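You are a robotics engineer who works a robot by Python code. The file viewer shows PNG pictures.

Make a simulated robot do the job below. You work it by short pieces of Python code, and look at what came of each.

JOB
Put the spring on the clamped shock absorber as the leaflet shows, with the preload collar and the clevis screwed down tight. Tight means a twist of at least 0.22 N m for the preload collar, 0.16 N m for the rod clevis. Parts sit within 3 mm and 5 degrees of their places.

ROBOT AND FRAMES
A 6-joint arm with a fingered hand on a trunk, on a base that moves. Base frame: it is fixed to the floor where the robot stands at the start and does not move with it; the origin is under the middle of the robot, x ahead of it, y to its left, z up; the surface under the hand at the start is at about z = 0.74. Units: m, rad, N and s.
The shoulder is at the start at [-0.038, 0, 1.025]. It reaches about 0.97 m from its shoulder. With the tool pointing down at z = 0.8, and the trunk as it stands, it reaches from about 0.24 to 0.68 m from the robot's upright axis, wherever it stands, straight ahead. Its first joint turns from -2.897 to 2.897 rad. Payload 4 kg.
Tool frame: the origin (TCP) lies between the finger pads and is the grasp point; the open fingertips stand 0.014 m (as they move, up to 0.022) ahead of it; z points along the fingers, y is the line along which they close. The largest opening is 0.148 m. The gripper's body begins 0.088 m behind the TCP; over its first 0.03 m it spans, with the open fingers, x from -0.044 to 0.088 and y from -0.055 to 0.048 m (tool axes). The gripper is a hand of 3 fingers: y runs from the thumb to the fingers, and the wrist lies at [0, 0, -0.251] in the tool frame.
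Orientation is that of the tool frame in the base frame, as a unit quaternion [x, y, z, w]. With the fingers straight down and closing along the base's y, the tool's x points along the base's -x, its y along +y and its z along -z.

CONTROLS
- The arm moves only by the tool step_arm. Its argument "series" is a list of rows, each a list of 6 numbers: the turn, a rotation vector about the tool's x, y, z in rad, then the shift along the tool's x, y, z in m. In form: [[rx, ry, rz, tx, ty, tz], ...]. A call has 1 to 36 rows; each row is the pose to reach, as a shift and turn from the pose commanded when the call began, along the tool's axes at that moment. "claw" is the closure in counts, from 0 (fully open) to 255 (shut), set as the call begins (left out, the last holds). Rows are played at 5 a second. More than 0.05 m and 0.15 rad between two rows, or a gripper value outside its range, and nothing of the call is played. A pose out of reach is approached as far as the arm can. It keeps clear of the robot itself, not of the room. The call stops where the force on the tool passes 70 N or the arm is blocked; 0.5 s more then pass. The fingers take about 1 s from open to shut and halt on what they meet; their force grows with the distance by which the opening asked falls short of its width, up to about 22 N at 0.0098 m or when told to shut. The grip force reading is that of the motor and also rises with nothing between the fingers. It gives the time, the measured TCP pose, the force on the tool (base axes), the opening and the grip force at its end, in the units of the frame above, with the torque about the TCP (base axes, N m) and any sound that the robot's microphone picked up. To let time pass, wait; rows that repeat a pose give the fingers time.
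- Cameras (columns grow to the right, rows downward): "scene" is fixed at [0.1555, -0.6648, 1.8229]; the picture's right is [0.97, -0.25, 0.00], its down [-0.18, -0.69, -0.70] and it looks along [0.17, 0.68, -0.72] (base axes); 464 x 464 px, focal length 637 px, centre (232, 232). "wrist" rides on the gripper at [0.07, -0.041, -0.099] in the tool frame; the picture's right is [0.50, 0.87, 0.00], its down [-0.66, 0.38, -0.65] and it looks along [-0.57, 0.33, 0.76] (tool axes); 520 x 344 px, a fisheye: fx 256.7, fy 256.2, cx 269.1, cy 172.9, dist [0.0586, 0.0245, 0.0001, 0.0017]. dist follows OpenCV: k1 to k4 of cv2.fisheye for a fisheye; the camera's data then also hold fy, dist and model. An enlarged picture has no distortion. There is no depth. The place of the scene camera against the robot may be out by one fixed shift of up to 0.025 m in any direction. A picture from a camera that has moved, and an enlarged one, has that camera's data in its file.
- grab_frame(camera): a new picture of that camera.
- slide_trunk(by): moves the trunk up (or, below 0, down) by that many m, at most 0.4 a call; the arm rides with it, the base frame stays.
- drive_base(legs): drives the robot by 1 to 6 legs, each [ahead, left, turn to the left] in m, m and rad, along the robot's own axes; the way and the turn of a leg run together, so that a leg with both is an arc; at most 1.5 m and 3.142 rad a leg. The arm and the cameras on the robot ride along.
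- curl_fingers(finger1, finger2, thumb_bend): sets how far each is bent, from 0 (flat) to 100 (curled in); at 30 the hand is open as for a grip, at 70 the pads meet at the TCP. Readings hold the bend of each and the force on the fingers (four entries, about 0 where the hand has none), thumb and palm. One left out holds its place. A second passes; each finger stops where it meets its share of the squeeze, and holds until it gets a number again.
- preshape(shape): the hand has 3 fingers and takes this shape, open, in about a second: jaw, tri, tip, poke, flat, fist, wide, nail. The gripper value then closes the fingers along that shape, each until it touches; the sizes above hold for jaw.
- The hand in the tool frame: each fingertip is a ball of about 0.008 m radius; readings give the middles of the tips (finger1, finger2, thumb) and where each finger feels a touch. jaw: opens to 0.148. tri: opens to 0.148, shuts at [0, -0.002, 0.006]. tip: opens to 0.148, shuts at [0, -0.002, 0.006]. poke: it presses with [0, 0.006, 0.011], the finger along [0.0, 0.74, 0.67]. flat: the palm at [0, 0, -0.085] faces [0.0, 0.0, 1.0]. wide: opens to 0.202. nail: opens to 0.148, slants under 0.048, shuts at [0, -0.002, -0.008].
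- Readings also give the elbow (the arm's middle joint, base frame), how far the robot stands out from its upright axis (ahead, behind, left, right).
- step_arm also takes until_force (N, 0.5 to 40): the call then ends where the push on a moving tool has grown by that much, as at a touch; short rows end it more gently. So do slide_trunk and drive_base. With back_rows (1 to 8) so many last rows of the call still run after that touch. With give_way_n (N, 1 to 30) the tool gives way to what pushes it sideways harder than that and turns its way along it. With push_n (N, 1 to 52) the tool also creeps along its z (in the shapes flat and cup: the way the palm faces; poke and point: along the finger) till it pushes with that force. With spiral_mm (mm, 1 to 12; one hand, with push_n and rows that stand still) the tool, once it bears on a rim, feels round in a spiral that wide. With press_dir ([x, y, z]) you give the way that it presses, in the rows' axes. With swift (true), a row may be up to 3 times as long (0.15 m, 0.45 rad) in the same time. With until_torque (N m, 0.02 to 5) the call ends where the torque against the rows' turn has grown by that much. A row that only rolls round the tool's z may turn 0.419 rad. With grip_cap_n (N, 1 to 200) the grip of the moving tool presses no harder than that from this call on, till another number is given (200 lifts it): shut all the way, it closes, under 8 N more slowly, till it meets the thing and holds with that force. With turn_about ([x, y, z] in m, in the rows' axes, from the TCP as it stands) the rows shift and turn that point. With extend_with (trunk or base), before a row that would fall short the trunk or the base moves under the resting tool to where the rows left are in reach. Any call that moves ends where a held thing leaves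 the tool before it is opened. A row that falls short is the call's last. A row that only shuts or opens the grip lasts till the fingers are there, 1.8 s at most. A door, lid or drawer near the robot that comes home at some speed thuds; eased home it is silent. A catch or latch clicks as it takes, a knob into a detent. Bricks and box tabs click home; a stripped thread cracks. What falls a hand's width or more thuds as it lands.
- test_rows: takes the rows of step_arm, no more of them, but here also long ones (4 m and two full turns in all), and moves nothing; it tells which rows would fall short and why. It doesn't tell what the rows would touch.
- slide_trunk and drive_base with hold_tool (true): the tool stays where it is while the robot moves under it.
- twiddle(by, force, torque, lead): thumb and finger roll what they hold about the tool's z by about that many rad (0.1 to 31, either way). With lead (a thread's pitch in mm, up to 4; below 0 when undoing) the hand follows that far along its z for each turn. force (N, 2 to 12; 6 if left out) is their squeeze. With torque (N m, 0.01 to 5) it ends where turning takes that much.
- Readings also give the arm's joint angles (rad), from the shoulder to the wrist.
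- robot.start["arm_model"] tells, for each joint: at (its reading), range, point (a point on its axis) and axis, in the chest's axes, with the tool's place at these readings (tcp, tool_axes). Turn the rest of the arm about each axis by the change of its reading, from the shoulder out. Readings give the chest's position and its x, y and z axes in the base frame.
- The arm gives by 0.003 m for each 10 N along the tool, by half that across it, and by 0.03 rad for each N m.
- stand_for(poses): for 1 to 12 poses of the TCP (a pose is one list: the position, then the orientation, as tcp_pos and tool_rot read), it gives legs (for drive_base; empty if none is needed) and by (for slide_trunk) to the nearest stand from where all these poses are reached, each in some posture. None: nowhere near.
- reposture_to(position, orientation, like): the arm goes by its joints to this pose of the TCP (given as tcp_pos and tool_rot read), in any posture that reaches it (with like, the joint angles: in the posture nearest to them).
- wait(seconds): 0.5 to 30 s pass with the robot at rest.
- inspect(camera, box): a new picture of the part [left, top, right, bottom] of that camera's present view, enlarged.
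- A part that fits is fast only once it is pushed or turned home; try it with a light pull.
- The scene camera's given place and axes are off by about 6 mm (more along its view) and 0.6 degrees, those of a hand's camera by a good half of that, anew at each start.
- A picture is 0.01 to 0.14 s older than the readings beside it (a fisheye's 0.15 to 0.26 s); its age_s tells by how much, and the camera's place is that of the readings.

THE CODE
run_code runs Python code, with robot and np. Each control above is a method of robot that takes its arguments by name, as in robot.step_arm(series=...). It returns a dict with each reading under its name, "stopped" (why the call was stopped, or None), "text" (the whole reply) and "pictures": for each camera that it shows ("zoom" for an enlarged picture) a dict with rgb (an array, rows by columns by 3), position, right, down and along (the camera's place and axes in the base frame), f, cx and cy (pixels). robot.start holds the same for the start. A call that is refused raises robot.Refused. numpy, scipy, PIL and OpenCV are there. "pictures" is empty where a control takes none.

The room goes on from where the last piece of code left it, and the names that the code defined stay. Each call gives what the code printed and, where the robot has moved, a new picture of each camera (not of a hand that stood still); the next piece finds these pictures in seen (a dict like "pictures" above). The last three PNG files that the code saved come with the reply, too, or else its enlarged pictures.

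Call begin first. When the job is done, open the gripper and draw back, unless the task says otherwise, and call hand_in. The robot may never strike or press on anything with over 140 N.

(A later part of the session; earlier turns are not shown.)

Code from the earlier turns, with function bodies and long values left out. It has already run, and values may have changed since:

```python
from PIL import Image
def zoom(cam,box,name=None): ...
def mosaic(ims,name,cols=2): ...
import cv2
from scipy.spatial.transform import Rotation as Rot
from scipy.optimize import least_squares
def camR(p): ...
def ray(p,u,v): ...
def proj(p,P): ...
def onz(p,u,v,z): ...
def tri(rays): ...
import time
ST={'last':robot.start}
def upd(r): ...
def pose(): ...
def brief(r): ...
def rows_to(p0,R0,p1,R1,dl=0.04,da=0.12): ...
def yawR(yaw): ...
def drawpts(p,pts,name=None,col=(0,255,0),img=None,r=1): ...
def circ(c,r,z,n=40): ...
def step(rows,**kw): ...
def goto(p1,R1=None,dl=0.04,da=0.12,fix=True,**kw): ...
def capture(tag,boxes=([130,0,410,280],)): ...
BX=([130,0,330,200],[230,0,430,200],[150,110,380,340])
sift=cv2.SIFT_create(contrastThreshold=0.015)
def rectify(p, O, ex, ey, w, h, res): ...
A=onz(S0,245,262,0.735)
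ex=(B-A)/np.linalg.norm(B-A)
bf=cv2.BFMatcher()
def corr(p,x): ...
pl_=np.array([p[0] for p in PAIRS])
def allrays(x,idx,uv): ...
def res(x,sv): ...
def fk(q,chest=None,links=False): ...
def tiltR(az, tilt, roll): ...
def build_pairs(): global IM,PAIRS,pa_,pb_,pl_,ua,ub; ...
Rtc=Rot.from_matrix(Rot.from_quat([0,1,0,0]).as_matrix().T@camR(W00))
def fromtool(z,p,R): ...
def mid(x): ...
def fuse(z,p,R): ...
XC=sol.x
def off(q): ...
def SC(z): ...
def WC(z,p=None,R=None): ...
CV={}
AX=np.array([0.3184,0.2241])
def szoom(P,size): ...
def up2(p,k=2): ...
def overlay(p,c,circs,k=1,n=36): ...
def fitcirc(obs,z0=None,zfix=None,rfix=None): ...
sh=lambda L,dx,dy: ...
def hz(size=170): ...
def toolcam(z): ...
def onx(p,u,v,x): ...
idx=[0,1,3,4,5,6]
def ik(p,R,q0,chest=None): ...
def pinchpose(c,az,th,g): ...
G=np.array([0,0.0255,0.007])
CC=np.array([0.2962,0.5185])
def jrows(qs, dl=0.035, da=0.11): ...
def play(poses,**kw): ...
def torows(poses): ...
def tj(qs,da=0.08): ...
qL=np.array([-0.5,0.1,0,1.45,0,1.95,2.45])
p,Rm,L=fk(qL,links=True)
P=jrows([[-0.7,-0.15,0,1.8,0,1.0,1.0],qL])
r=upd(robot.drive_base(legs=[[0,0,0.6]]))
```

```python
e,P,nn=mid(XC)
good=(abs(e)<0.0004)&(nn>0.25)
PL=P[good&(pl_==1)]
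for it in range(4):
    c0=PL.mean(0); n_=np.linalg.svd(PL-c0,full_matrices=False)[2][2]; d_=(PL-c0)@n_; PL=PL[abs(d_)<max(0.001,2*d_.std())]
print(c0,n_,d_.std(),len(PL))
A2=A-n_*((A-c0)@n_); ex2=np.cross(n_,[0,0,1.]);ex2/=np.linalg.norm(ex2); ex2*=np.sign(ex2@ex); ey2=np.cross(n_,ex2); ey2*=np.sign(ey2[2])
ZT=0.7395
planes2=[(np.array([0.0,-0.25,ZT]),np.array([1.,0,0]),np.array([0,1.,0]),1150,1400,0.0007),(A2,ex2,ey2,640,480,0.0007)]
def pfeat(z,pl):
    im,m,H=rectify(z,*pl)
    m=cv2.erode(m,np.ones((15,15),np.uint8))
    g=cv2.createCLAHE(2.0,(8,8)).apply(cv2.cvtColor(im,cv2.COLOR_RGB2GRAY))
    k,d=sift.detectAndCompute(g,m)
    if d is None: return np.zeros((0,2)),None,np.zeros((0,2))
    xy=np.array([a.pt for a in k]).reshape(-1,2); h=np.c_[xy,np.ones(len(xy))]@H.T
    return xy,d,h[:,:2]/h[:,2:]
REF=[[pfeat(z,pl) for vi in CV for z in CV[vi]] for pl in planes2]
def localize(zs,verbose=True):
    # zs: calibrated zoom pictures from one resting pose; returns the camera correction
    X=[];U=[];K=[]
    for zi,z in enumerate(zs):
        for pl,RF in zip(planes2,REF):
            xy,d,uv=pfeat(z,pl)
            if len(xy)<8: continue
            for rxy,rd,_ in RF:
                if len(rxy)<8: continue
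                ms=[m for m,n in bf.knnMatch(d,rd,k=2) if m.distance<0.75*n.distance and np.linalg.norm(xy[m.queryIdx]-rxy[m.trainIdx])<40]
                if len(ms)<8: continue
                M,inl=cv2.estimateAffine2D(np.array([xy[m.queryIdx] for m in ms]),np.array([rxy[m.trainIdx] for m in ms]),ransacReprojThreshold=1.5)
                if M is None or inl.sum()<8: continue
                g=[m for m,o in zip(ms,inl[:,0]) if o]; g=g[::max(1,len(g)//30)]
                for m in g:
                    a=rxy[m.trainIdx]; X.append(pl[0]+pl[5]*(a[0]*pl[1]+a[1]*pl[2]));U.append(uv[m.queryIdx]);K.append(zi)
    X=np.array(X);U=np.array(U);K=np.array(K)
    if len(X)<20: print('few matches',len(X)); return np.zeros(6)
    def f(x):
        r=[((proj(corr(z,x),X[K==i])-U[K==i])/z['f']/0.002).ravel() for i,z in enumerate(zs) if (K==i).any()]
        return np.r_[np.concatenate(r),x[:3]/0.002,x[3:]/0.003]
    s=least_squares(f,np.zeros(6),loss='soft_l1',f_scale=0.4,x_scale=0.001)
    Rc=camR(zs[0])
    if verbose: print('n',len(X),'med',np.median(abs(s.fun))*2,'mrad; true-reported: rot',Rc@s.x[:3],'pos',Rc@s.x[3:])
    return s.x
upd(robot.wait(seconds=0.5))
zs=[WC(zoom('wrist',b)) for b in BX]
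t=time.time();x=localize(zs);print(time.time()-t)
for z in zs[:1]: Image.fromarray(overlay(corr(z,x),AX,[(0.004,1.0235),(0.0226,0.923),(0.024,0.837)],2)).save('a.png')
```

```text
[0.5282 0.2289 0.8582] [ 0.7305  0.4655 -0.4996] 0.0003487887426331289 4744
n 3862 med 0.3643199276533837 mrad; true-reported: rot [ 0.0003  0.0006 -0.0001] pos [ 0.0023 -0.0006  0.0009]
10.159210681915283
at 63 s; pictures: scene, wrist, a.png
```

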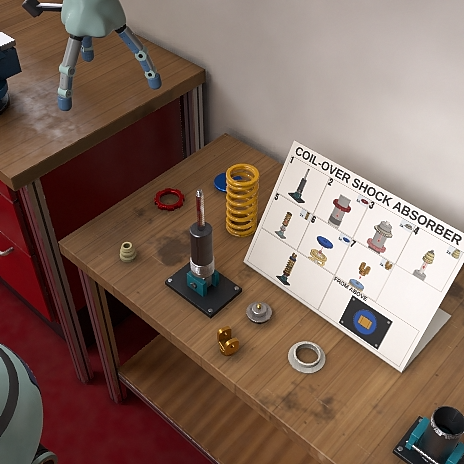

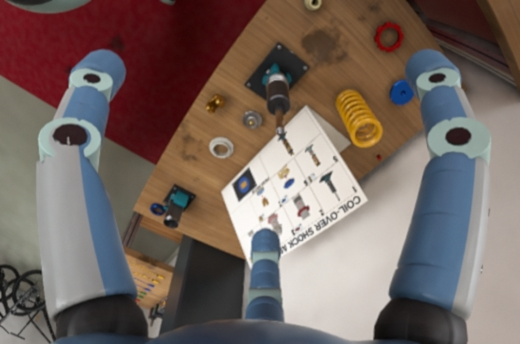

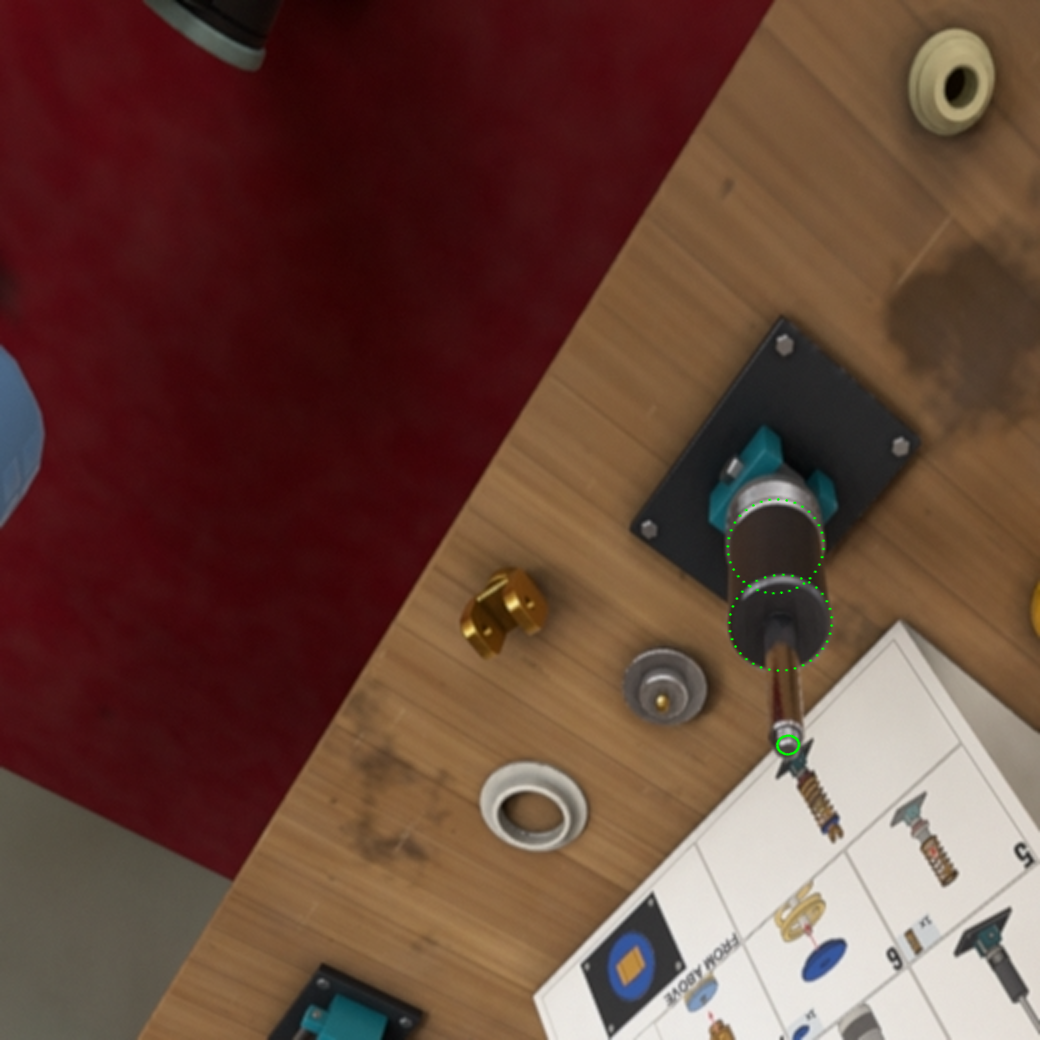

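```python
for th in (33,):
  q=[0.2,0.9,0,1.5,-2.6,-1.0,0.6]
  for az in range(140,-101,-20):
    p,R=pinchpose([*AX,0.835],np.radians(az),np.radians(th),G)
    q,e=ik(p,R,q)
    L=fk(q,links=True)[2]
    print(az,np.round(q[idx],2),round(e,4),'elbow',np.round(L[3],2),'wrist',np.round(L[5],2))
for az in (85,40):
  for z in (0.748,0.82,0.9):
    p,R=pinchpose([*CC,z],np.radians(az),np.radians(30),G)
    q,e=ik(p,R,[-0.3,1,0,1.3,0,0.5,0]);L=fk(q,links=True)[2]
    print('pick',az,z,np.round(q[idx],2),round(e,4),'elbow',np.round(L[3],2),'wrist',np.round(L[5],2))
for az in (90,60,30,0,-30):
  q=[0,0.3,0,2,0,0.5,0]
  for z in (1.06,1.0,0.95,0.9,0.85):
    p,R=pinchpose([*AX,z],np.radians(az),np.radians(30),G)
    q,e=ik(p,R,q);L=fk(q,links=True)[2]
    print('place',az,z,np.round(q[idx],2),round(e,4),'elbow',np.round(L[3],2),'wrist',np.round(L[5],2))
```

```text
140 [ 0.38  1.04  1.35 -2.58 -1.1   0.58] 0.0 elbow [0.2  0.07 1.28] wrist [0.44 0.12 1.04]
120 [ 0.42  0.95  1.58 -2.36 -0.9   0.65] 0.0 elbow [0.19 0.05 1.32] wrist [0.4  0.08 1.04]
100 [ 0.43  0.87  1.8  -2.05 -0.71  0.62] 0.0 elbow [0.18 0.04 1.34] wrist [0.35 0.06 1.04]
80 [ 0.41  0.81  2.   -1.57 -0.56  0.47] 0.0 elbow [0.17 0.05 1.36] wrist [0.29 0.06 1.04]
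60 [ 0.33  0.77  2.15 -0.95 -0.51  0.24] 0.0 elbow [0.15 0.07 1.37] wrist [0.24 0.08 1.04]
40 [ 0.21  0.75  2.24 -0.33 -0.52  0.07] 0.0 elbow [0.14 0.1  1.38] wrist [0.19 0.12 1.04]
20 [ 0.06  0.74  2.25  0.24 -0.52 -0.02] 0.0 elbow [0.12 0.14 1.38] wrist [0.17 0.17 1.04]
0 [-0.08  0.76  2.17  0.86 -0.49 -0.18] 0.0 elbow [0.1  0.17 1.38] wrist [0.16 0.22 1.04]
-20 [-0.16  0.79  2.02  1.52 -0.53 -0.45] 0.0 elbow [0.09 0.19 1.36] wrist [0.17 0.28 1.04]
-40 [-0.19  0.85  1.82  2.03 -0.67 -0.63] 0.0 elbow [0.09 0.21 1.35] wrist [0.19 0.33 1.04]
-60 [-0.17  0.93  1.6   2.36 -0.86 -0.66] 0.0 elbow [0.1  0.21 1.32] wrist [0.24 0.36 1.04]
-80 [-0.13  1.02  1.37  2.59 -1.07 -0.61] 0.0 elbow [0.12 0.21 1.29] wrist [0.29 0.38 1.04]
-100 [-0.07  1.12  1.15  2.76 -1.27 -0.49] 0.0 elbow [0.14 0.21 1.25] wrist [0.35 0.38 1.04]
pick 85 0.748 [-0.12  1.17  1.35  1.2   0.36 -1.84] 0.0 elbow [0.13 0.22 1.24] wrist [0.28 0.37 0.96]
pick 85 0.82 [-0.12  1.01  1.44  1.05  0.38 -1.68] 0.0 elbow [0.12 0.21 1.29] wrist [0.28 0.37 1.03]
pick 85 0.9 [-0.12  0.84  1.5   0.85  0.44 -1.47] 0.0 elbow [0.1  0.19 1.35] wrist [0.28 0.37 1.11]
pick 40 0.748 [-0.31  1.13  1.47  1.21 -0.16 -1.  ] 0.0 elbow [0.08 0.27 1.25] wrist [0.18 0.42 0.96]
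pick 40 0.82 [-0.32  0.96  1.56 -1.47  0.15  1.67] 0.0 elbow [0.07 0.25 1.31] wrist [0.18 0.42 1.03]
pick 40 0.9 [-0.32  0.8   1.62 -0.87  0.2   1.07] 0.0 elbow [0.05 0.22 1.36] wrist [0.18 0.42 1.11]
place 90 1.06 [ 0.42  0.35  1.9   0.77  0.85 -1.89] 0.0 elbow [0.05 0.02 1.48] wrist [0.32 0.07 1.27]
place 90 1.0 [ 0.42  0.45  1.94  0.87  0.75 -2.04] 0.0 elbow [0.08 0.03 1.46] wrist [0.32 0.07 1.21]
place 90 0.95 [ 0.41  0.55  1.95  0.98  0.68 -2.17] 0.0 elbow [0.11 0.04 1.43] wrist [0.32 0.07 1.16]
place 90 0.9 [ 0.41  0.66  1.94  1.09  0.62 -2.31] 0.0 elbow [0.14 0.04 1.4 ] wrist [0.32 0.07 1.11]
place 90 0.85 [ 0.41  0.78  1.92  1.21  0.59 -2.46] 0.0 elbow [0.16 0.05 1.37] wrist [0.32 0.07 1.06]
place 60 1.06 [ 0.33  0.2   2.13  0.9   0.49 -1.51] 0.0 elbow [-0.    0.02  1.5 ] wrist [0.24 0.09 1.27]
place 60 1.0 [ 0.33  0.33  2.17  1.21  0.4  -1.84] 0.0 elbow [0.04 0.04 1.48] wrist [0.24 0.09 1.21]
place 60 0.95 [ 0.32  0.44  2.19  1.53  0.37 -2.18] 0.0 elbow [0.07 0.05 1.46] wrist [0.24 0.09 1.16]
place 60 0.9 [ 0.32  0.57  2.18  1.84  0.38 -2.51] 0.0 elbow [0.11 0.06 1.43] wrist [0.24 0.09 1.11]
place 60 0.85 [ 0.32  0.71  2.15  2.07  0.42 -2.76] 0.0 elbow [0.14 0.07 1.39] wrist [0.24 0.09 1.06]
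place 30 1.06 [ 0.14  0.13  2.23  0.16  0.17 -0.18] 0.0 elbow [-0.03  0.03  1.51] wrist [0.19 0.15 1.27]
place 30 1.0 [ 0.14  0.27  2.27 -1.09 -0.03  1.07] 0.0 elbow [0.01 0.06 1.49] wrist [0.19 0.15 1.21]
place 30 0.95 [ 0.13  0.4   2.28 -0.16 -0.16  0.14] 0.0 elbow [0.05 0.08 1.47] wrist [0.19 0.15 1.16]
place 30 0.9 [ 0.13  0.54  2.27 -0.08 -0.28  0.06] 0.0 elbow [0.08 0.1  1.44] wrist [0.19 0.15 1.11]
place 30 0.85 [ 0.13  0.68  2.24 -0.06 -0.4   0.04] 0.0 elbow [0.11 0.11 1.4 ] wrist [0.19 0.15 1.06]
place 0 1.06 [-0.06  0.19  2.14 -0.86  0.44  1.43] 0.0 elbow [-0.03  0.06  1.51] wrist [0.17 0.22 1.27]
place 0 1.0 [-0.06  0.31  2.19 -1.21  0.35  1.81] 0.0 elbow [0.   0.09 1.49] wrist [0.17 0.22 1.21]
place 0 0.95 [-0.06  0.43  2.2  -1.58  0.33  2.2 ] 0.0 elbow [0.03 0.11 1.46] wrist [0.17 0.22 1.16]
place 0 0.9 [-0.06  0.56  2.19 -1.92  0.35  2.56] 0.0 elbow [0.06 0.14 1.43] wrist [0.17 0.22 1.11]
place 0 0.85 [-0.06  0.7   2.16 -2.16  0.4   2.82] 0.0 elbow [0.09 0.16 1.39] wrist [0.17 0.22 1.06]
place -30 1.06 [-0.16  0.33  1.92 -0.75  0.81  1.85] 0.0 elbow [-0.    0.1   1.48] wrist [0.19 0.3  1.27]
place -30 1.0 [-0.16  0.43  1.96 -0.87  0.71  2.  ] 0.0 elbow [0.02 0.13 1.46] wrist [0.19 0.3  1.21]
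place -30 0.95 [-0.16  0.54  1.97 -0.98  0.64  2.15] 0.0 elbow [0.04 0.15 1.44] wrist [0.19 0.3  1.16]
place -30 0.9 [-0.16  0.65  1.96 -1.11  0.59  2.3 ] 0.0 elbow [0.06 0.17 1.41] wrist [0.19 0.3  1.11]
place -30 0.85 [-0.16  0.77  1.94 -1.24  0.55  2.46] 0.0 elbow [0.08 0.19 1.37] wrist [0.19 0.3  1.06]
at 63 s; pictures: none, as the robot has not moved
```

```python
AZP=np.radians(85);TH=np.radians(30)
qE,e=ik(*pinchpose([*CC,1.08],AZP,TH,G),[-0.12,0.5,0,1.5,-2.5,-0.6,1.9]);print(qE)
way=[[-0.05,0.0,0,2.0,0,0.35,0],[-0.05,0.15,0,2.05,0,-0.4,0],qE]
P=jrows(way);pp=np.array([p for p,R in P]);print(len(P),pp[::4])
print(robot.test_rows(series=torows(P)[:36])['text'])
```

```text
[-0.1281  0.5664  0.      1.4344 -2.6264 -0.7109  2.0764]
28 [[0.1962 0.2646 1.2525]
 [0.2668 0.3082 1.2033]
 [0.3291 0.3495 1.2047]
 [0.3648 0.4048 1.2391]
 [0.3313 0.49   1.2389]
 [0.2869 0.5324 1.1909]
 [0.274  0.5205 1.115 ]]
every row is in reach
fingertips at the last pose, as now bent (base frame): [[0.228, 0.537, 1.089], [0.369, 0.525, 1.089], [0.289, 0.425, 1.027]]
at 63 s; pictures: scene, wrist
```

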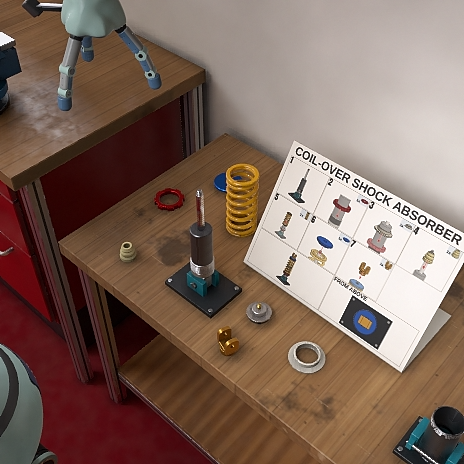

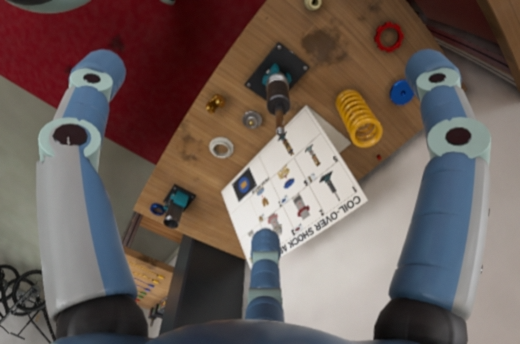

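```python
r=play(P);brief(r)
if r['joint angles'][5]<0:
    r=goto(*pinchpose([*CC,0.87],AZP,TH,G),dl=0.025);brief(r)
    upd(robot.wait(seconds=0.5))
    z=WC(zoom('wrist',[190,0,350,160]))
    Image.fromarray(overlay(z,CC,[(0.0346,0.7515),(0.0245,0.7515)],2)).save('a.png')
```

```text
{'time_s': 69.2, 'stopped': None, 'tcp_pos': [0.295, 0.4925, 1.0737], 'tool_rot': [0.041, 0.965, 0.26, 0.013], 'ft_force': [0.0, 0.5, -0.6], 'ft_torque': [-0.02, -0.01, 0.0], 'grip_width': 0.1265, 'grasp_force': 0.0, 'joint angles': [-0.126, 0.565, 0.0, 1.438, -2.62, -0.705, 2.065]}
{'time_s': 71.5, 'stopped': None, 'tcp_pos': [0.295, 0.4931, 0.863], 'tool_rot': [0.041, 0.966, 0.256, 0.012], 'ft_force': [-0.4, 0.3, -0.1], 'ft_torque': [0.0, -0.03, 0.0], 'grip_width': 0.1265, 'grasp_force': 0.1, 'joint angles': [-0.122, 0.902, 0.0, 1.478, -2.234, -0.419, 1.609]}
at 72 s; pictures: scene, wrist, a.png
```

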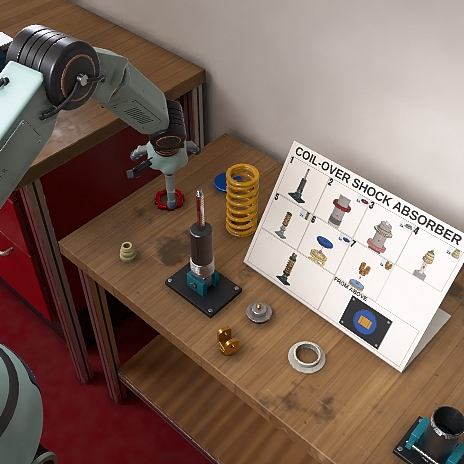

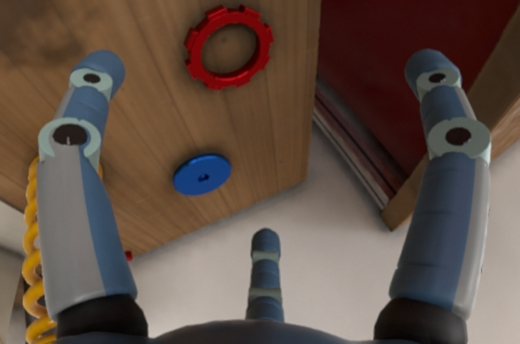

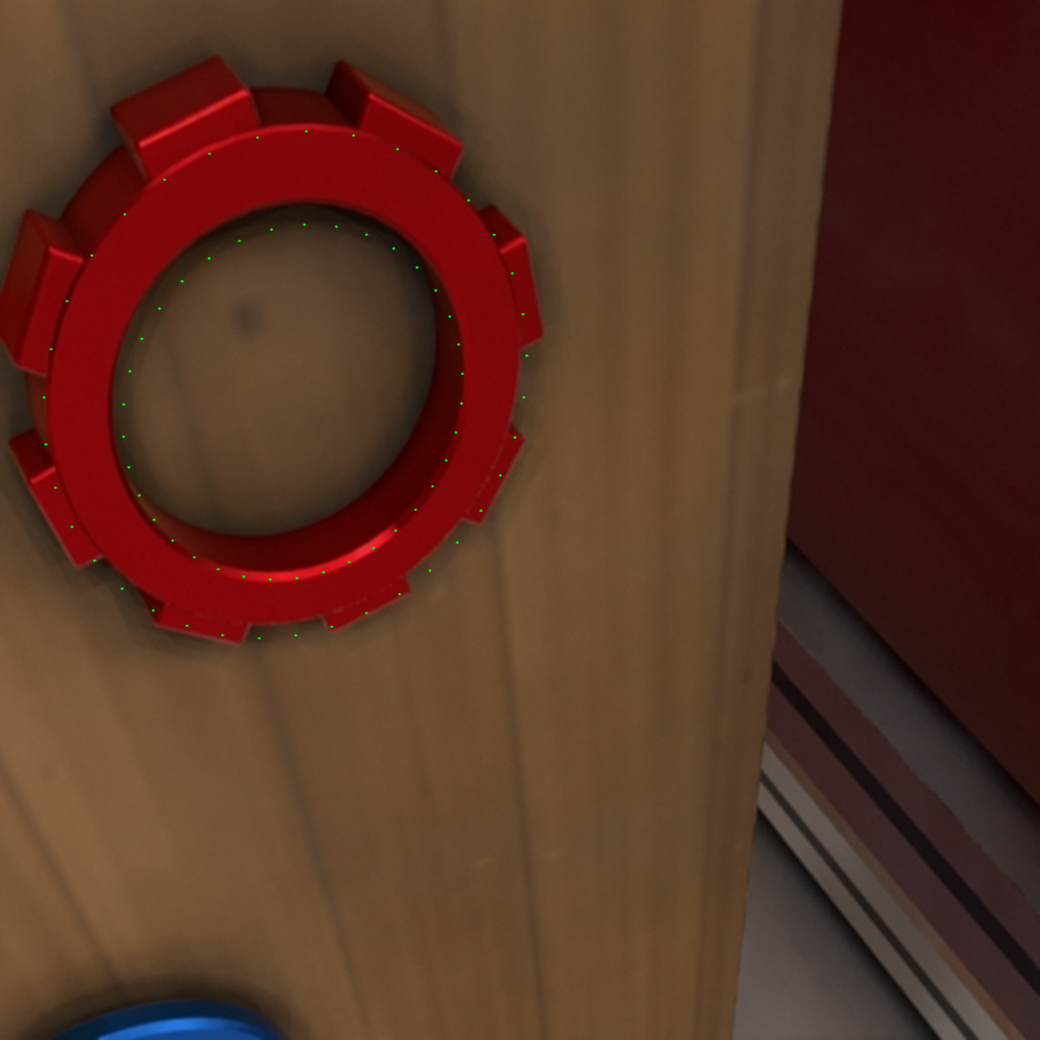

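```python
Z=up2(z)
print('inner top',fitcirc([(Z,[(110,410),(135,305),(200,241),(305,201),(400,235),(464,360),(440,470),(370,555),(275,581),(170,545),(122,480)])],zfix=0.7505))
print('outer top',fitcirc([(Z,[(50,400),(92,255),(160,178),(305,128),(440,172),(518,380),(430,555),(280,623),(130,585)])],zfix=0.7505))
print('inner bot',fitcirc([(Z,[(150,503),(245,535),(330,516),(400,452),(435,350),(430,280)])],zfix=ZT+0.001))
# lug edges: bottom and top outer corners
for b,t in [((110,105),(139,148)),((218,55),(248,89)),((340,60),(372,93)),((28,210),(51,248))]:
    pb=onz(Z,*b,ZT+0.0005); o,d=ray(Z,*t); s=((pb-o)[:2]@d[:2])/(d[:2]@d[:2]); print(pb,o+s*d)
tops=[(139,148),(248,89),(372,93),(464,144),(526,237),(542,336),(524,437),(480,521),(408,592),(332,630),(241,643),(157,624),(78,567),(30,480),(20,368),(51,248)]
Pt=np.array([onz(Z,*uv,0.7497) for uv in tops]); c=Pt.mean(0); print(c)
a=np.degrees(np.arctan2(Pt[:,1]-c[1],Pt[:,0]-c[0])); print(np.round(a,1),np.hypot(*(Pt-c)[:,:2].T))
m=(Pt[0::2]+Pt[1::2])/2; print(np.degrees(np.arctan2(m[:,1]-c[1],m[:,0]-c[0]))%45,np.hypot(*(m-c)[:,:2].T))
```

```text
inner top (array([0.2959, 0.5182, 0.0258, 0.7505]), np.float64(0.0008112074115210963))
outer top (array([0.2955, 0.5184, 0.0338, 0.7505]), np.float64(0.00048641413944137957))
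inner bot (array([0.2949, 0.5175, 0.0257, 0.7405]), np.float64(0.00019946029806059903))
[0.2717 0.4883 0.74  ] [0.2717 0.4882 0.7518]
[0.2625 0.499  0.74  ] [0.2623 0.4991 0.7503]
[0.2577 0.5137 0.74  ] [0.2576 0.5137 0.7502]
[0.2856 0.4817 0.74  ] [0.2855 0.4818 0.7501]
[0.2953 0.5184 0.7497]
[-128.  -149.9 -173.3  165.4  141.9  120.3   97.4   75.5   51.3   30.2    7.   -14.6  -38.   -59.9  -82.4 -104.8] [0.0373 0.0379 0.0379 0.0379 0.0379 0.0376 0.0374 0.0375 0.0376 0.0376 0.0378 0.0379 0.0379 0.0376 0.0372 0.0377]
[40.96   41.0421 41.1247 41.4409 40.7285 41.1742 41.1071 41.3511] [0.0369 0.0372 0.0371 0.0368 0.037  0.0372 0.0371 0.0368]
at 72 s; pictures: none, as the robot has not moved
```

```python
CC=np.array([0.2953,0.5182]);AZP=np.radians(86.1);TH=np.radians(35)
def curl(**kw):
    r=upd(robot.curl_fingers(**kw)); print('bend',r['bend'],'tips',r['fingertips'],'F',r['finger forces'],r['stopped'],[ (k,r[k]) for k in r if 'touch' in k or 'sound' in k]); return r
r=curl(thumb_bend=100)
r=curl(finger1=47,finger2=47)
G=np.array([0,0.026,0.008])
r=goto(*pinchpose([*CC,0.775],AZP,TH,G),dl=0.015);brief(r)
r=upd(robot.wait(seconds=0.5));brief(r)
def tipsw():
    p,R=pose(); return p+R.apply(np.array(ST['last']['fingertips']))
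print(tipsw())
z=WC(zoom('wrist',[150,50,400,300]))
im=overlay(z,CC,[(0.0338,0.7505),(0.0258,0.7505)],2);drawpts(up2(z),tipsw(),img=im,r=3,col=(255,255,0));Image.fromarray(im).save('a.png')
Image.fromarray(szoom([*CC,0.83],150)['rgb']).save('b.png')
```

```text
bend [30.0, 30.0, 67.0] tips [[0.0711, 0.041, 0.0054], [-0.071, 0.0408, 0.0064], [-0.0006, -0.0085, 0.0024]] F [0.0, 0.0, 0.0, 0.0, 0.0, 0.1] None []
bend [44.0, 43.0, 100.0] tips [[0.0478, 0.0284, 0.0065], [-0.0491, 0.0297, 0.0086], [0.0003, 0.0276, -0.0366]] F [0.1, 0.0, 0.0, 0.0, 0.0, 0.0] None []
{'time_s': 76.3, 'stopped': None, 'tcp_pos': [0.2921, 0.492, 0.7669], 'tool_rot': [0.036, 0.953, 0.301, 0.01], 'ft_force': [0.5, -0.8, 0.2], 'ft_torque': [0.03, -0.01, 0.01], 'grip_width': 0.0474, 'grasp_force': 0.0, 'joint angles': [-0.096, 1.11, 0.0, 1.435, -1.667, -0.41, 1.002]}
{'time_s': 76.8, 'stopped': None, 'tcp_pos': [0.2922, 0.4918, 0.7668], 'tool_rot': [0.037, 0.953, 0.301, 0.01], 'ft_force': [-0.3, 0.1, 0.3], 'ft_torque': [0.03, 0.0, 0.01], 'grip_width': 0.0471, 'grasp_force': 0.0, 'joint angles': [-0.096, 1.11, 0.0, 1.436, -1.665, -0.408, 1.002]}
[[0.2504 0.5188 0.7765]
 [0.3365 0.5116 0.7775]
 [0.2928 0.4926 0.8142]]
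at 77 s; pictures: scene, wrist, a.png, b.png
```

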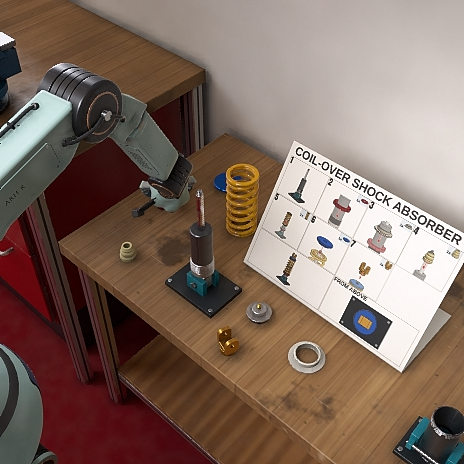

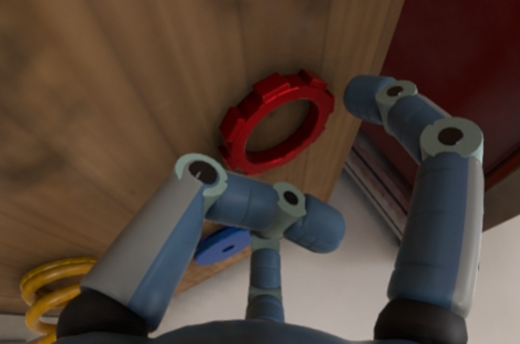

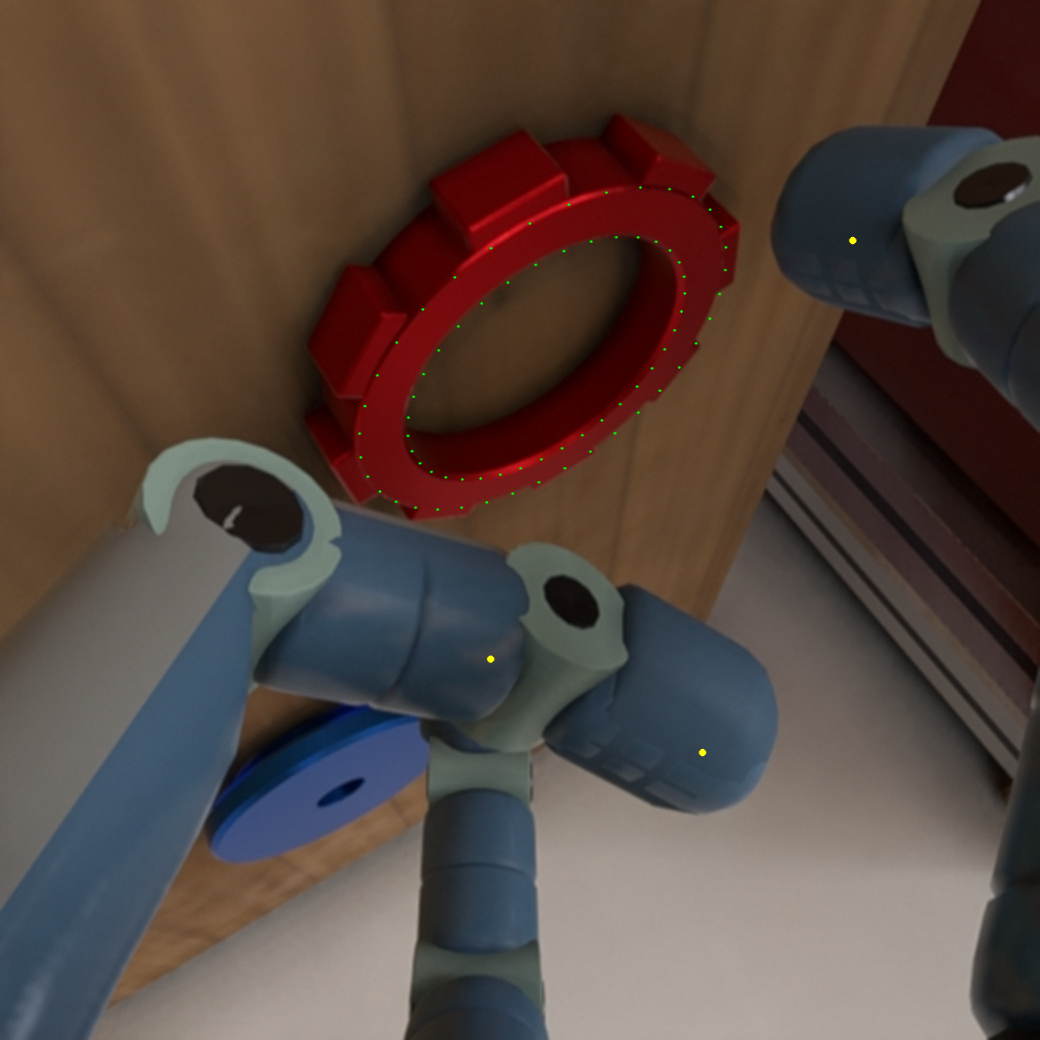

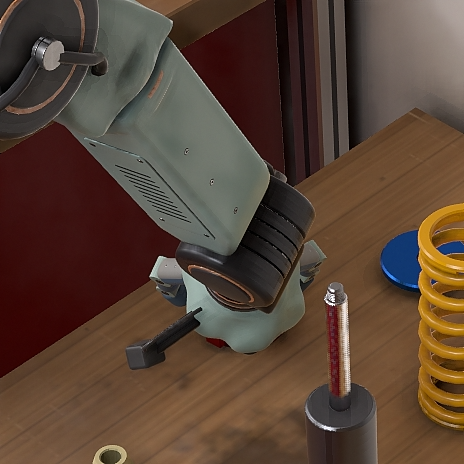

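```python
def settle(t=0.6):
    return upd(robot.wait(seconds=t))
r=curl(finger1=43,finger2=43);r=settle();print(r['fingertips'],tipsw())
def movew(d,n=1,hold=0,**kw):
    # shift by d in base axes
    p0,R0=pose(); t=R0.inv().apply(np.array(d,float))
    rows=[list(map(float,np.r_[0,0,0,t*(i+1)/n])) for i in range(n)]
    return step(rows+[rows[-1]]*hold,**kw)
p,R=pose(); c=p+R.apply(G); print('pinch centre',c)
r=movew([CC[0]-c[0],CC[1]-c[1],0.757-c[2]],n=3);r=settle();print(tipsw(),r['finger forces'],r['mean force'])
r=movew([0,0,-0.013],n=13,until_force=2.0);print(r['text']);print(tipsw())
```

```text
bend [43.0, 43.0, 100.0] tips [[0.0497, 0.0295, 0.0058], [-0.0503, 0.0288, 0.0057], [-0.0002, 0.0283, -0.0375]] F [0.1, 0.0, 0.0, 0.0, 0.0, 0.0] None []
[[0.0497, 0.0295, 0.0058], [-0.0503, 0.0288, 0.0057], [-0.0002, 0.0283, -0.0375]] [[0.2448 0.523  0.7793]
 [0.3444 0.5147 0.7786]
 [0.2927 0.4934 0.8139]]
pinch centre [0.2942 0.5176 0.7753]
[[0.245  0.523  0.7592]
 [0.3446 0.5147 0.7585]
 [0.2926 0.4935 0.7954]] [0.1, 0.1, 0.0, 0.0, 0.0, 0.0] [0.04, 0.12, 0.05]
time_s: 83.4
tcp_pos: [0.2922, 0.4919, 0.7373]
tool_rot: [0.036, 0.952, 0.303, 0.011]
ft_force: [-0.3, 0.7, 2.5]
ft_torque: [0.07, -0.11, 0.01]
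grip_width: 0.0518
grasp_force: 1.0
shape: fingers
bend: [43.0, 42.0, 100.0]
finger forces: [0.0, 1.9, 0.0, 0.0, 0.0, 0.0]
fingertips: [[0.0507, 0.0286, 0.0049], [-0.0508, 0.0292, 0.0071], [0.0001, 0.0293, -0.0388]]
touch: [-, [-0.0563, 0.0255, 0.0147], -]
joint angles: [-0.098, 1.182, 0.0, 1.382, -1.616, -0.407, 0.948]
elbow: [0.1388, 0.2164, 1.2297]
joints allow a turn about the tool's z of: [2.094, -4.014]
trunk travel left (down, up): [-0.304, 0.013]
robot x, y, heading: [-0.1235, -0.0182, 0.629]
stands out: [0.711, 0.26, 0.334, 0.26]
chest position: [-0.162, -0.0455, 1.1595]
chest axes: [[0.8041, 0.5873, -0.0921], [-0.5898, 0.8076, 0.0], [0.0744, 0.0543, 0.9957]]
stopped in row 13: the force on the tool changed by as much as was asked; the commanded pose now lies on the row's line, as far along as the tool got
[[0.2436 0.5218 0.7499]
 [0.345  0.5159 0.7483]
 [0.2923 0.4934 0.7859]]
at 83 s; pictures: scene, wrist
```

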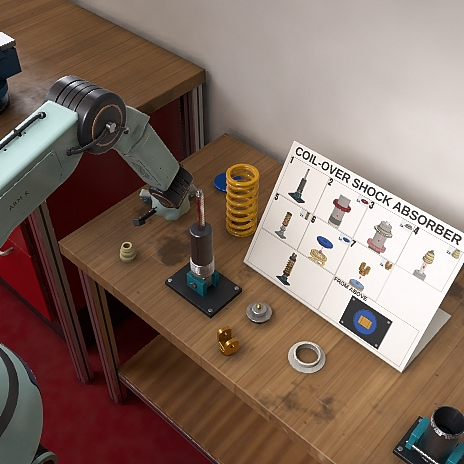

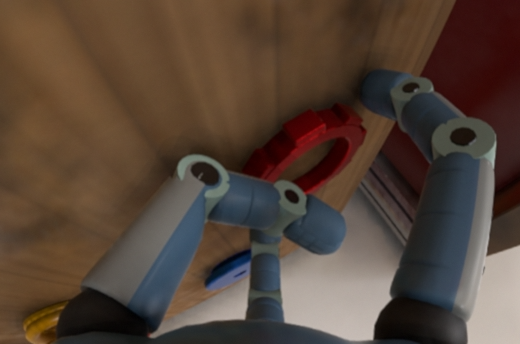

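```python
G=np.array([0,0.026,0.006])
r=movew([0.0012,0.0015,0.0022],n=2);r=settle();print(tipsw(),r['finger forces'],r['mean force'])
r=curl(finger1=46,finger2=46);r=settle();print(r['fingertips'],r['finger forces'],r.get('touch'))
r=curl(finger1=52,finger2=52);r=settle();print(r['text'])
z=WC(zoom('wrist',[200,40,420,260]))
im=overlay(z,CC,[(0.0338,0.7505),(0.0258,0.7505)],2);drawpts(up2(z),tipsw(),img=im,r=3,col=(255,255,0));Image.fromarray(im).save('a.png')
```

```text
[[0.2469 0.5262 0.7505]
 [0.3462 0.5186 0.7504]
 [0.2947 0.4975 0.7873]] [0.0, 0.0, 0.0, 0.0, 0.1, 0.0] [0.06, 0.05, -0.06]
bend [46.0, 46.0, 100.0] tips [[0.046, 0.0265, 0.0058], [-0.0464, 0.0258, 0.0056], [0.0003, 0.0293, -0.0391]] F [0.2, 1.2, 0.0, 0.0, 0.0, 0.0] None [('touch', [None, [-0.0486, 0.0236, 0.0145], None])]
[[0.046, 0.0265, 0.0058], [-0.0455, 0.0264, 0.0063], [0.0003, 0.0293, -0.0391]] [0.0, 1.6, 0.0, 0.0, 0.1, 0.0] [None, [-0.0493, 0.023, 0.015], None]
bend [48.0, 47.0, 100.0] tips [[0.0417, 0.0229, 0.0066], [-0.0442, 0.0238, 0.0069], [0.0003, 0.0293, -0.0391]] F [9.1, 9.1, 0.0, 0.0, 0.0, 0.0] None [('touch', [[0.0401, 0.022, 0.0091], [-0.0411, 0.0208, 0.0088], None])]
time_s: 88.0
tcp_pos: [0.2934, 0.4962, 0.7409]
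tool_rot: [0.035, 0.952, 0.304, 0.009]
ft_force: [-0.4, 2.0, 4.3]
mean force: [-0.46, 1.85, 5.29]
ft_torque: [0.17, -0.02, 0.01]
grip_width: 0.0472
grasp_force: 9.5
shape: fingers
bend: [48.0, 47.0, 100.0]
finger forces: [9.0, 9.0, 0.0, 0.0, 0.0, 0.0]
fingertips: [[0.0417, 0.0229, 0.0066], [-0.0442, 0.0238, 0.0069], [0.0003, 0.0293, -0.0391]]
touch: [[0.0394, 0.0217, 0.0091], [-0.0411, 0.0217, 0.0092], -]
joint angles: [-0.098, 1.178, 0.0, 1.375, -1.635, -0.41, 0.969]
elbow: [0.1378, 0.2183, 1.2308]
trunk travel left (down, up): [-0.304, 0.013]
robot x, y, heading: [-0.1235, -0.0182, 0.629]
stands out: [0.708, 0.26, 0.334, 0.26]
chest position: [-0.162, -0.0455, 1.1595]
chest axes: [[0.8042, 0.5872, -0.0921], [-0.5897, 0.8076, 0.0], [0.0743, 0.0543, 0.9958]]
at 88 s; pictures: scene, wrist, a.png
```

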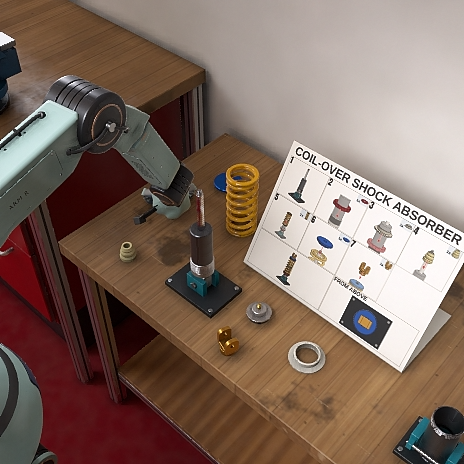

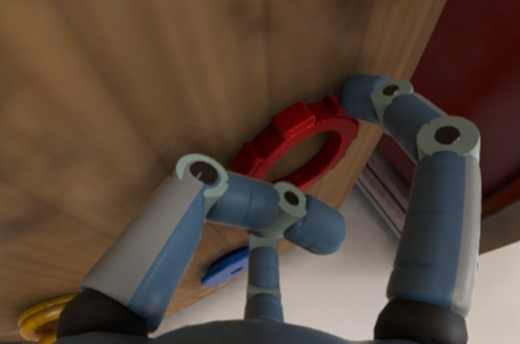

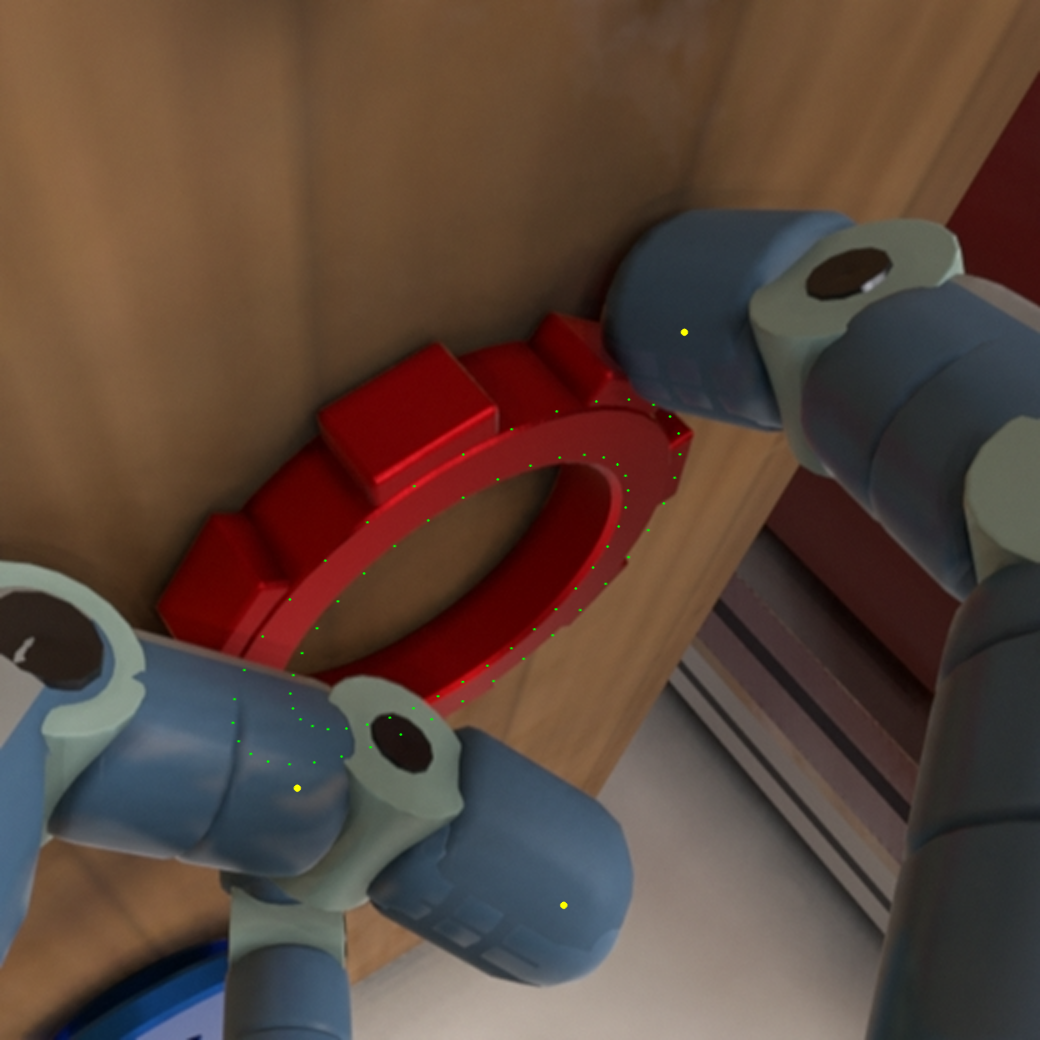

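```python
r=movew([0,0,0.006],n=4);brief(r)
r=movew([0,0,0.03],n=5);r=settle();print(r['text'])
z=WC(zoom('wrist',[200,40,420,260]))
p,R=pose();c=p+R.apply([-0.001,0.0235,0.0066]);print(c)
im=overlay(z,c,[(0.0338,c[2]+0.003),(0.0258,c[2]+0.003)],2);drawpts(up2(z),tipsw(),img=im,r=3,col=(255,255,0));Image.fromarray(im).save('a.png')
```

```text
{'time_s': 89.1, 'stopped': None, 'tcp_pos': [0.2938, 0.4953, 0.7436], 'tool_rot': [0.036, 0.953, 0.302, 0.009], 'ft_force': [0.2, 0.3, -0.7], 'ft_torque': [-0.02, -0.01, 0.02], 'grip_width': 0.0465, 'grasp_force': 6.7, 'joint angles': [-0.098, 1.169, 0.0, 1.382, -1.649, -0.408, 0.986]}
time_s: 91.1
tcp_pos: [0.2954, 0.4945, 0.7753]
tool_rot: [0.036, 0.953, 0.302, 0.009]
ft_force: [0.2, -0.2, -0.3]
mean force: [-0.27, 0.09, -0.87]
ft_torque: [0.01, -0.02, -0.03]
grip_width: 0.0465
grasp_force: 6.3
shape: fingers
bend: [50.0, 48.0, 100.0]
finger forces: [7.1, 7.0, 0.0, 0.0, 0.0, 0.0]
fingertips: [[0.0424, 0.0192, 0.0064], [-0.0453, 0.0209, 0.0065], [0.0003, 0.0293, -0.0391]]
touch: [[0.0365, 0.0197, 0.0064], [-0.0381, 0.0204, 0.0067], -]
joint angles: [-0.096, 1.094, 0.0, 1.433, -1.707, -0.41, 1.045]
elbow: [0.1341, 0.211, 1.2616]
trunk travel left (down, up): [-0.304, 0.013]
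robot x, y, heading: [-0.1235, -0.0182, 0.629]
stands out: [0.707, 0.26, 0.334, 0.26]
chest position: [-0.1617, -0.0453, 1.1595]
chest axes: [[0.8041, 0.5872, -0.0924], [-0.5897, 0.8076, 0.0], [0.0746, 0.0545, 0.9957]]
[0.2981 0.5174 0.7834]
at 91 s; pictures: scene, wrist, a.png
```

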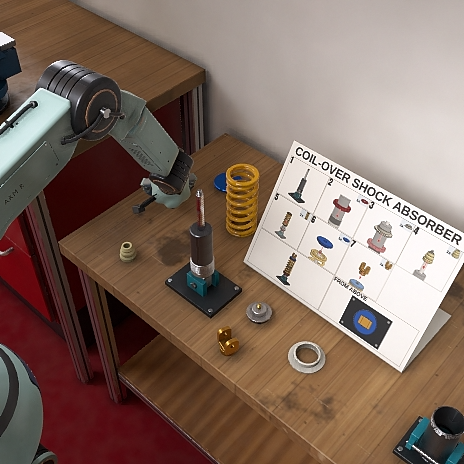

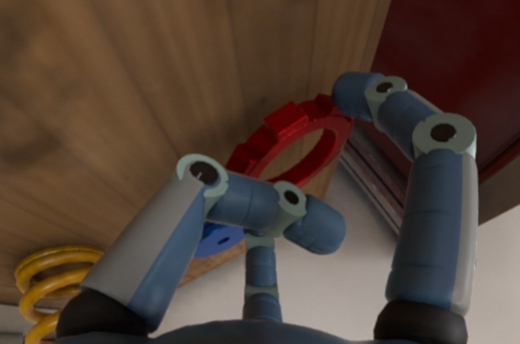

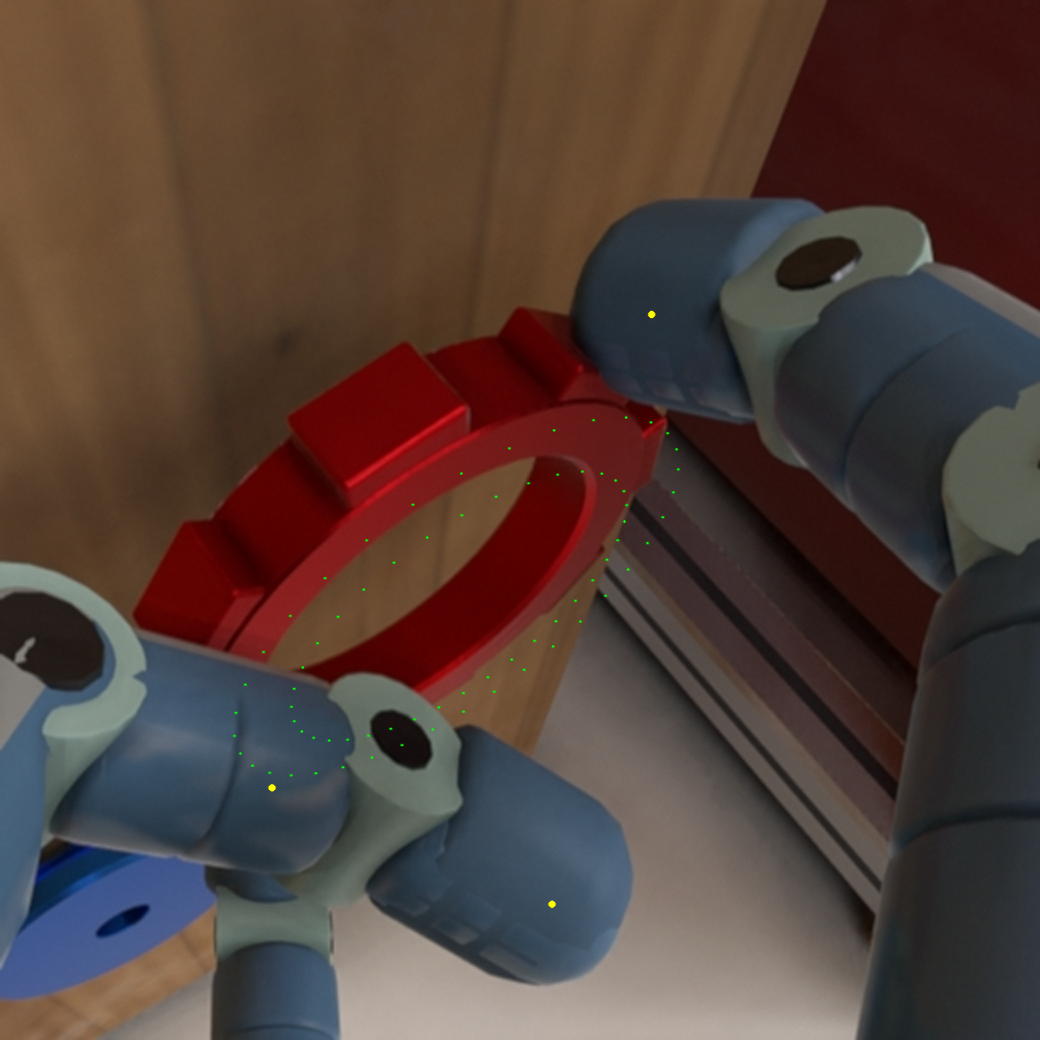

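```python
def fitring(cam,corners,circles,c0,R0,prior_yaw=False):
    # corners: [(uv,xyz in part frame)], circles: [(r,z,[uv])]; returns centre, rotation (cam's frame of reference)
    a=np.linspace(0,2*np.pi,720,endpoint=False)
    def f(x):
        R=Rot.from_rotvec(x[3:])*R0; c=c0+x[:3]; out=[]
        for uv,X in corners: out+=list(proj(cam,c+R.apply(X))[0]-uv)
        for r_,z_,uvs in circles:
            Q=proj(cam,c+R.apply(np.c_[r_*np.cos(a),r_*np.sin(a),np.full(720,z_)]))
            for uv in uvs:
                i=np.argmin(np.linalg.norm(Q-uv,axis=1)); t=Q[(i+1)%720]-Q[i-1]; t/=np.linalg.norm(t); d=Q[i]-uv
                out.append(t[0]*d[1]-t[1]*d[0])
        return np.r_[out,x[3:]*1.0]
    s=least_squares(f,np.zeros(6),x_scale=[.001]*3+[.03]*3,loss='soft_l1',f_scale=2,diff_step=None)
    return c0+s.x[:3],Rot.from_rotvec(s.x[3:])*R0,np.round(s.fun,1)
def lug(k,side,top):
    return Rot.from_euler('z',k*np.pi/4).apply([0.037,side*0.0072,0.005*top])
Z=up2(z)
R0=Rot.from_euler('z',np.radians(-138.9))
cor=[((290,417),lug(0,1,-1)),((408,342),lug(0,-1,-1)),((348,494),lug(0,1,1)),((468,408),lug(0,-1,1)),((134,612),lug(1,1,-1)),((187,521),lug(1,-1,-1)),((238,594),lug(1,-1,1)),((519,307),lug(-1,1,-1))]
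cir=[(0.0258,0.006,[(270,655),(330,584),(430,502),(520,461),(590,470),(592,520),(540,600),(470,670)]),(0.0338,0.006,[(240,640),(340,522),(470,436),(600,403)]),(0.0254,-0.005,[(320,664),(420,607),(500,527),(530,470)])]
cR,RR,res_=fitring(Z,cor,cir,c,R0);print(cR,RR.apply([0,0,1]),res_)
p,R=pose();GC=R.inv().apply(cR-p);print(GC,R.inv().apply(RR.apply([0,0,1])))
def overlay3(cam,c,R,circs,img=None,col=(0,255,0),n=48):
    im=np.ascontiguousarray(cam['rgb'].copy()) if img is None else img
    for r_,z_ in circs: drawpts(cam,c+R.apply(circ([0,0],r_,z_,n)),img=im,r=0.9,col=col)
    return im
Image.fromarray(overlay3(Z,cR,RR,[(0.0258,0.006),(0.0338,0.006),(0.0254,-0.005)])).save('a.png')
```

```text
[0.2976 0.5122 0.7786] [-0.0016  0.0445  0.999 ] [ -0.6   0.7   0.6  -0.7  -3.4  -7.3  -0.   -1.6   0.7   2.7   0.3   0.2  -1.7  -2.5   0.3   0.5  -4.1  -0.2  -1.9  -1.2  -0.7  -3.5  -5.3 -10.4   3.5  -3.8
  -2.3   1.9  -0.1   1.2   1.7   3.5  -0.   -0.    0. ]
[-0.0009  0.0165  0.0075] [ 0.0095  0.6114 -0.7913]
at 91 s; pictures: a.png
```

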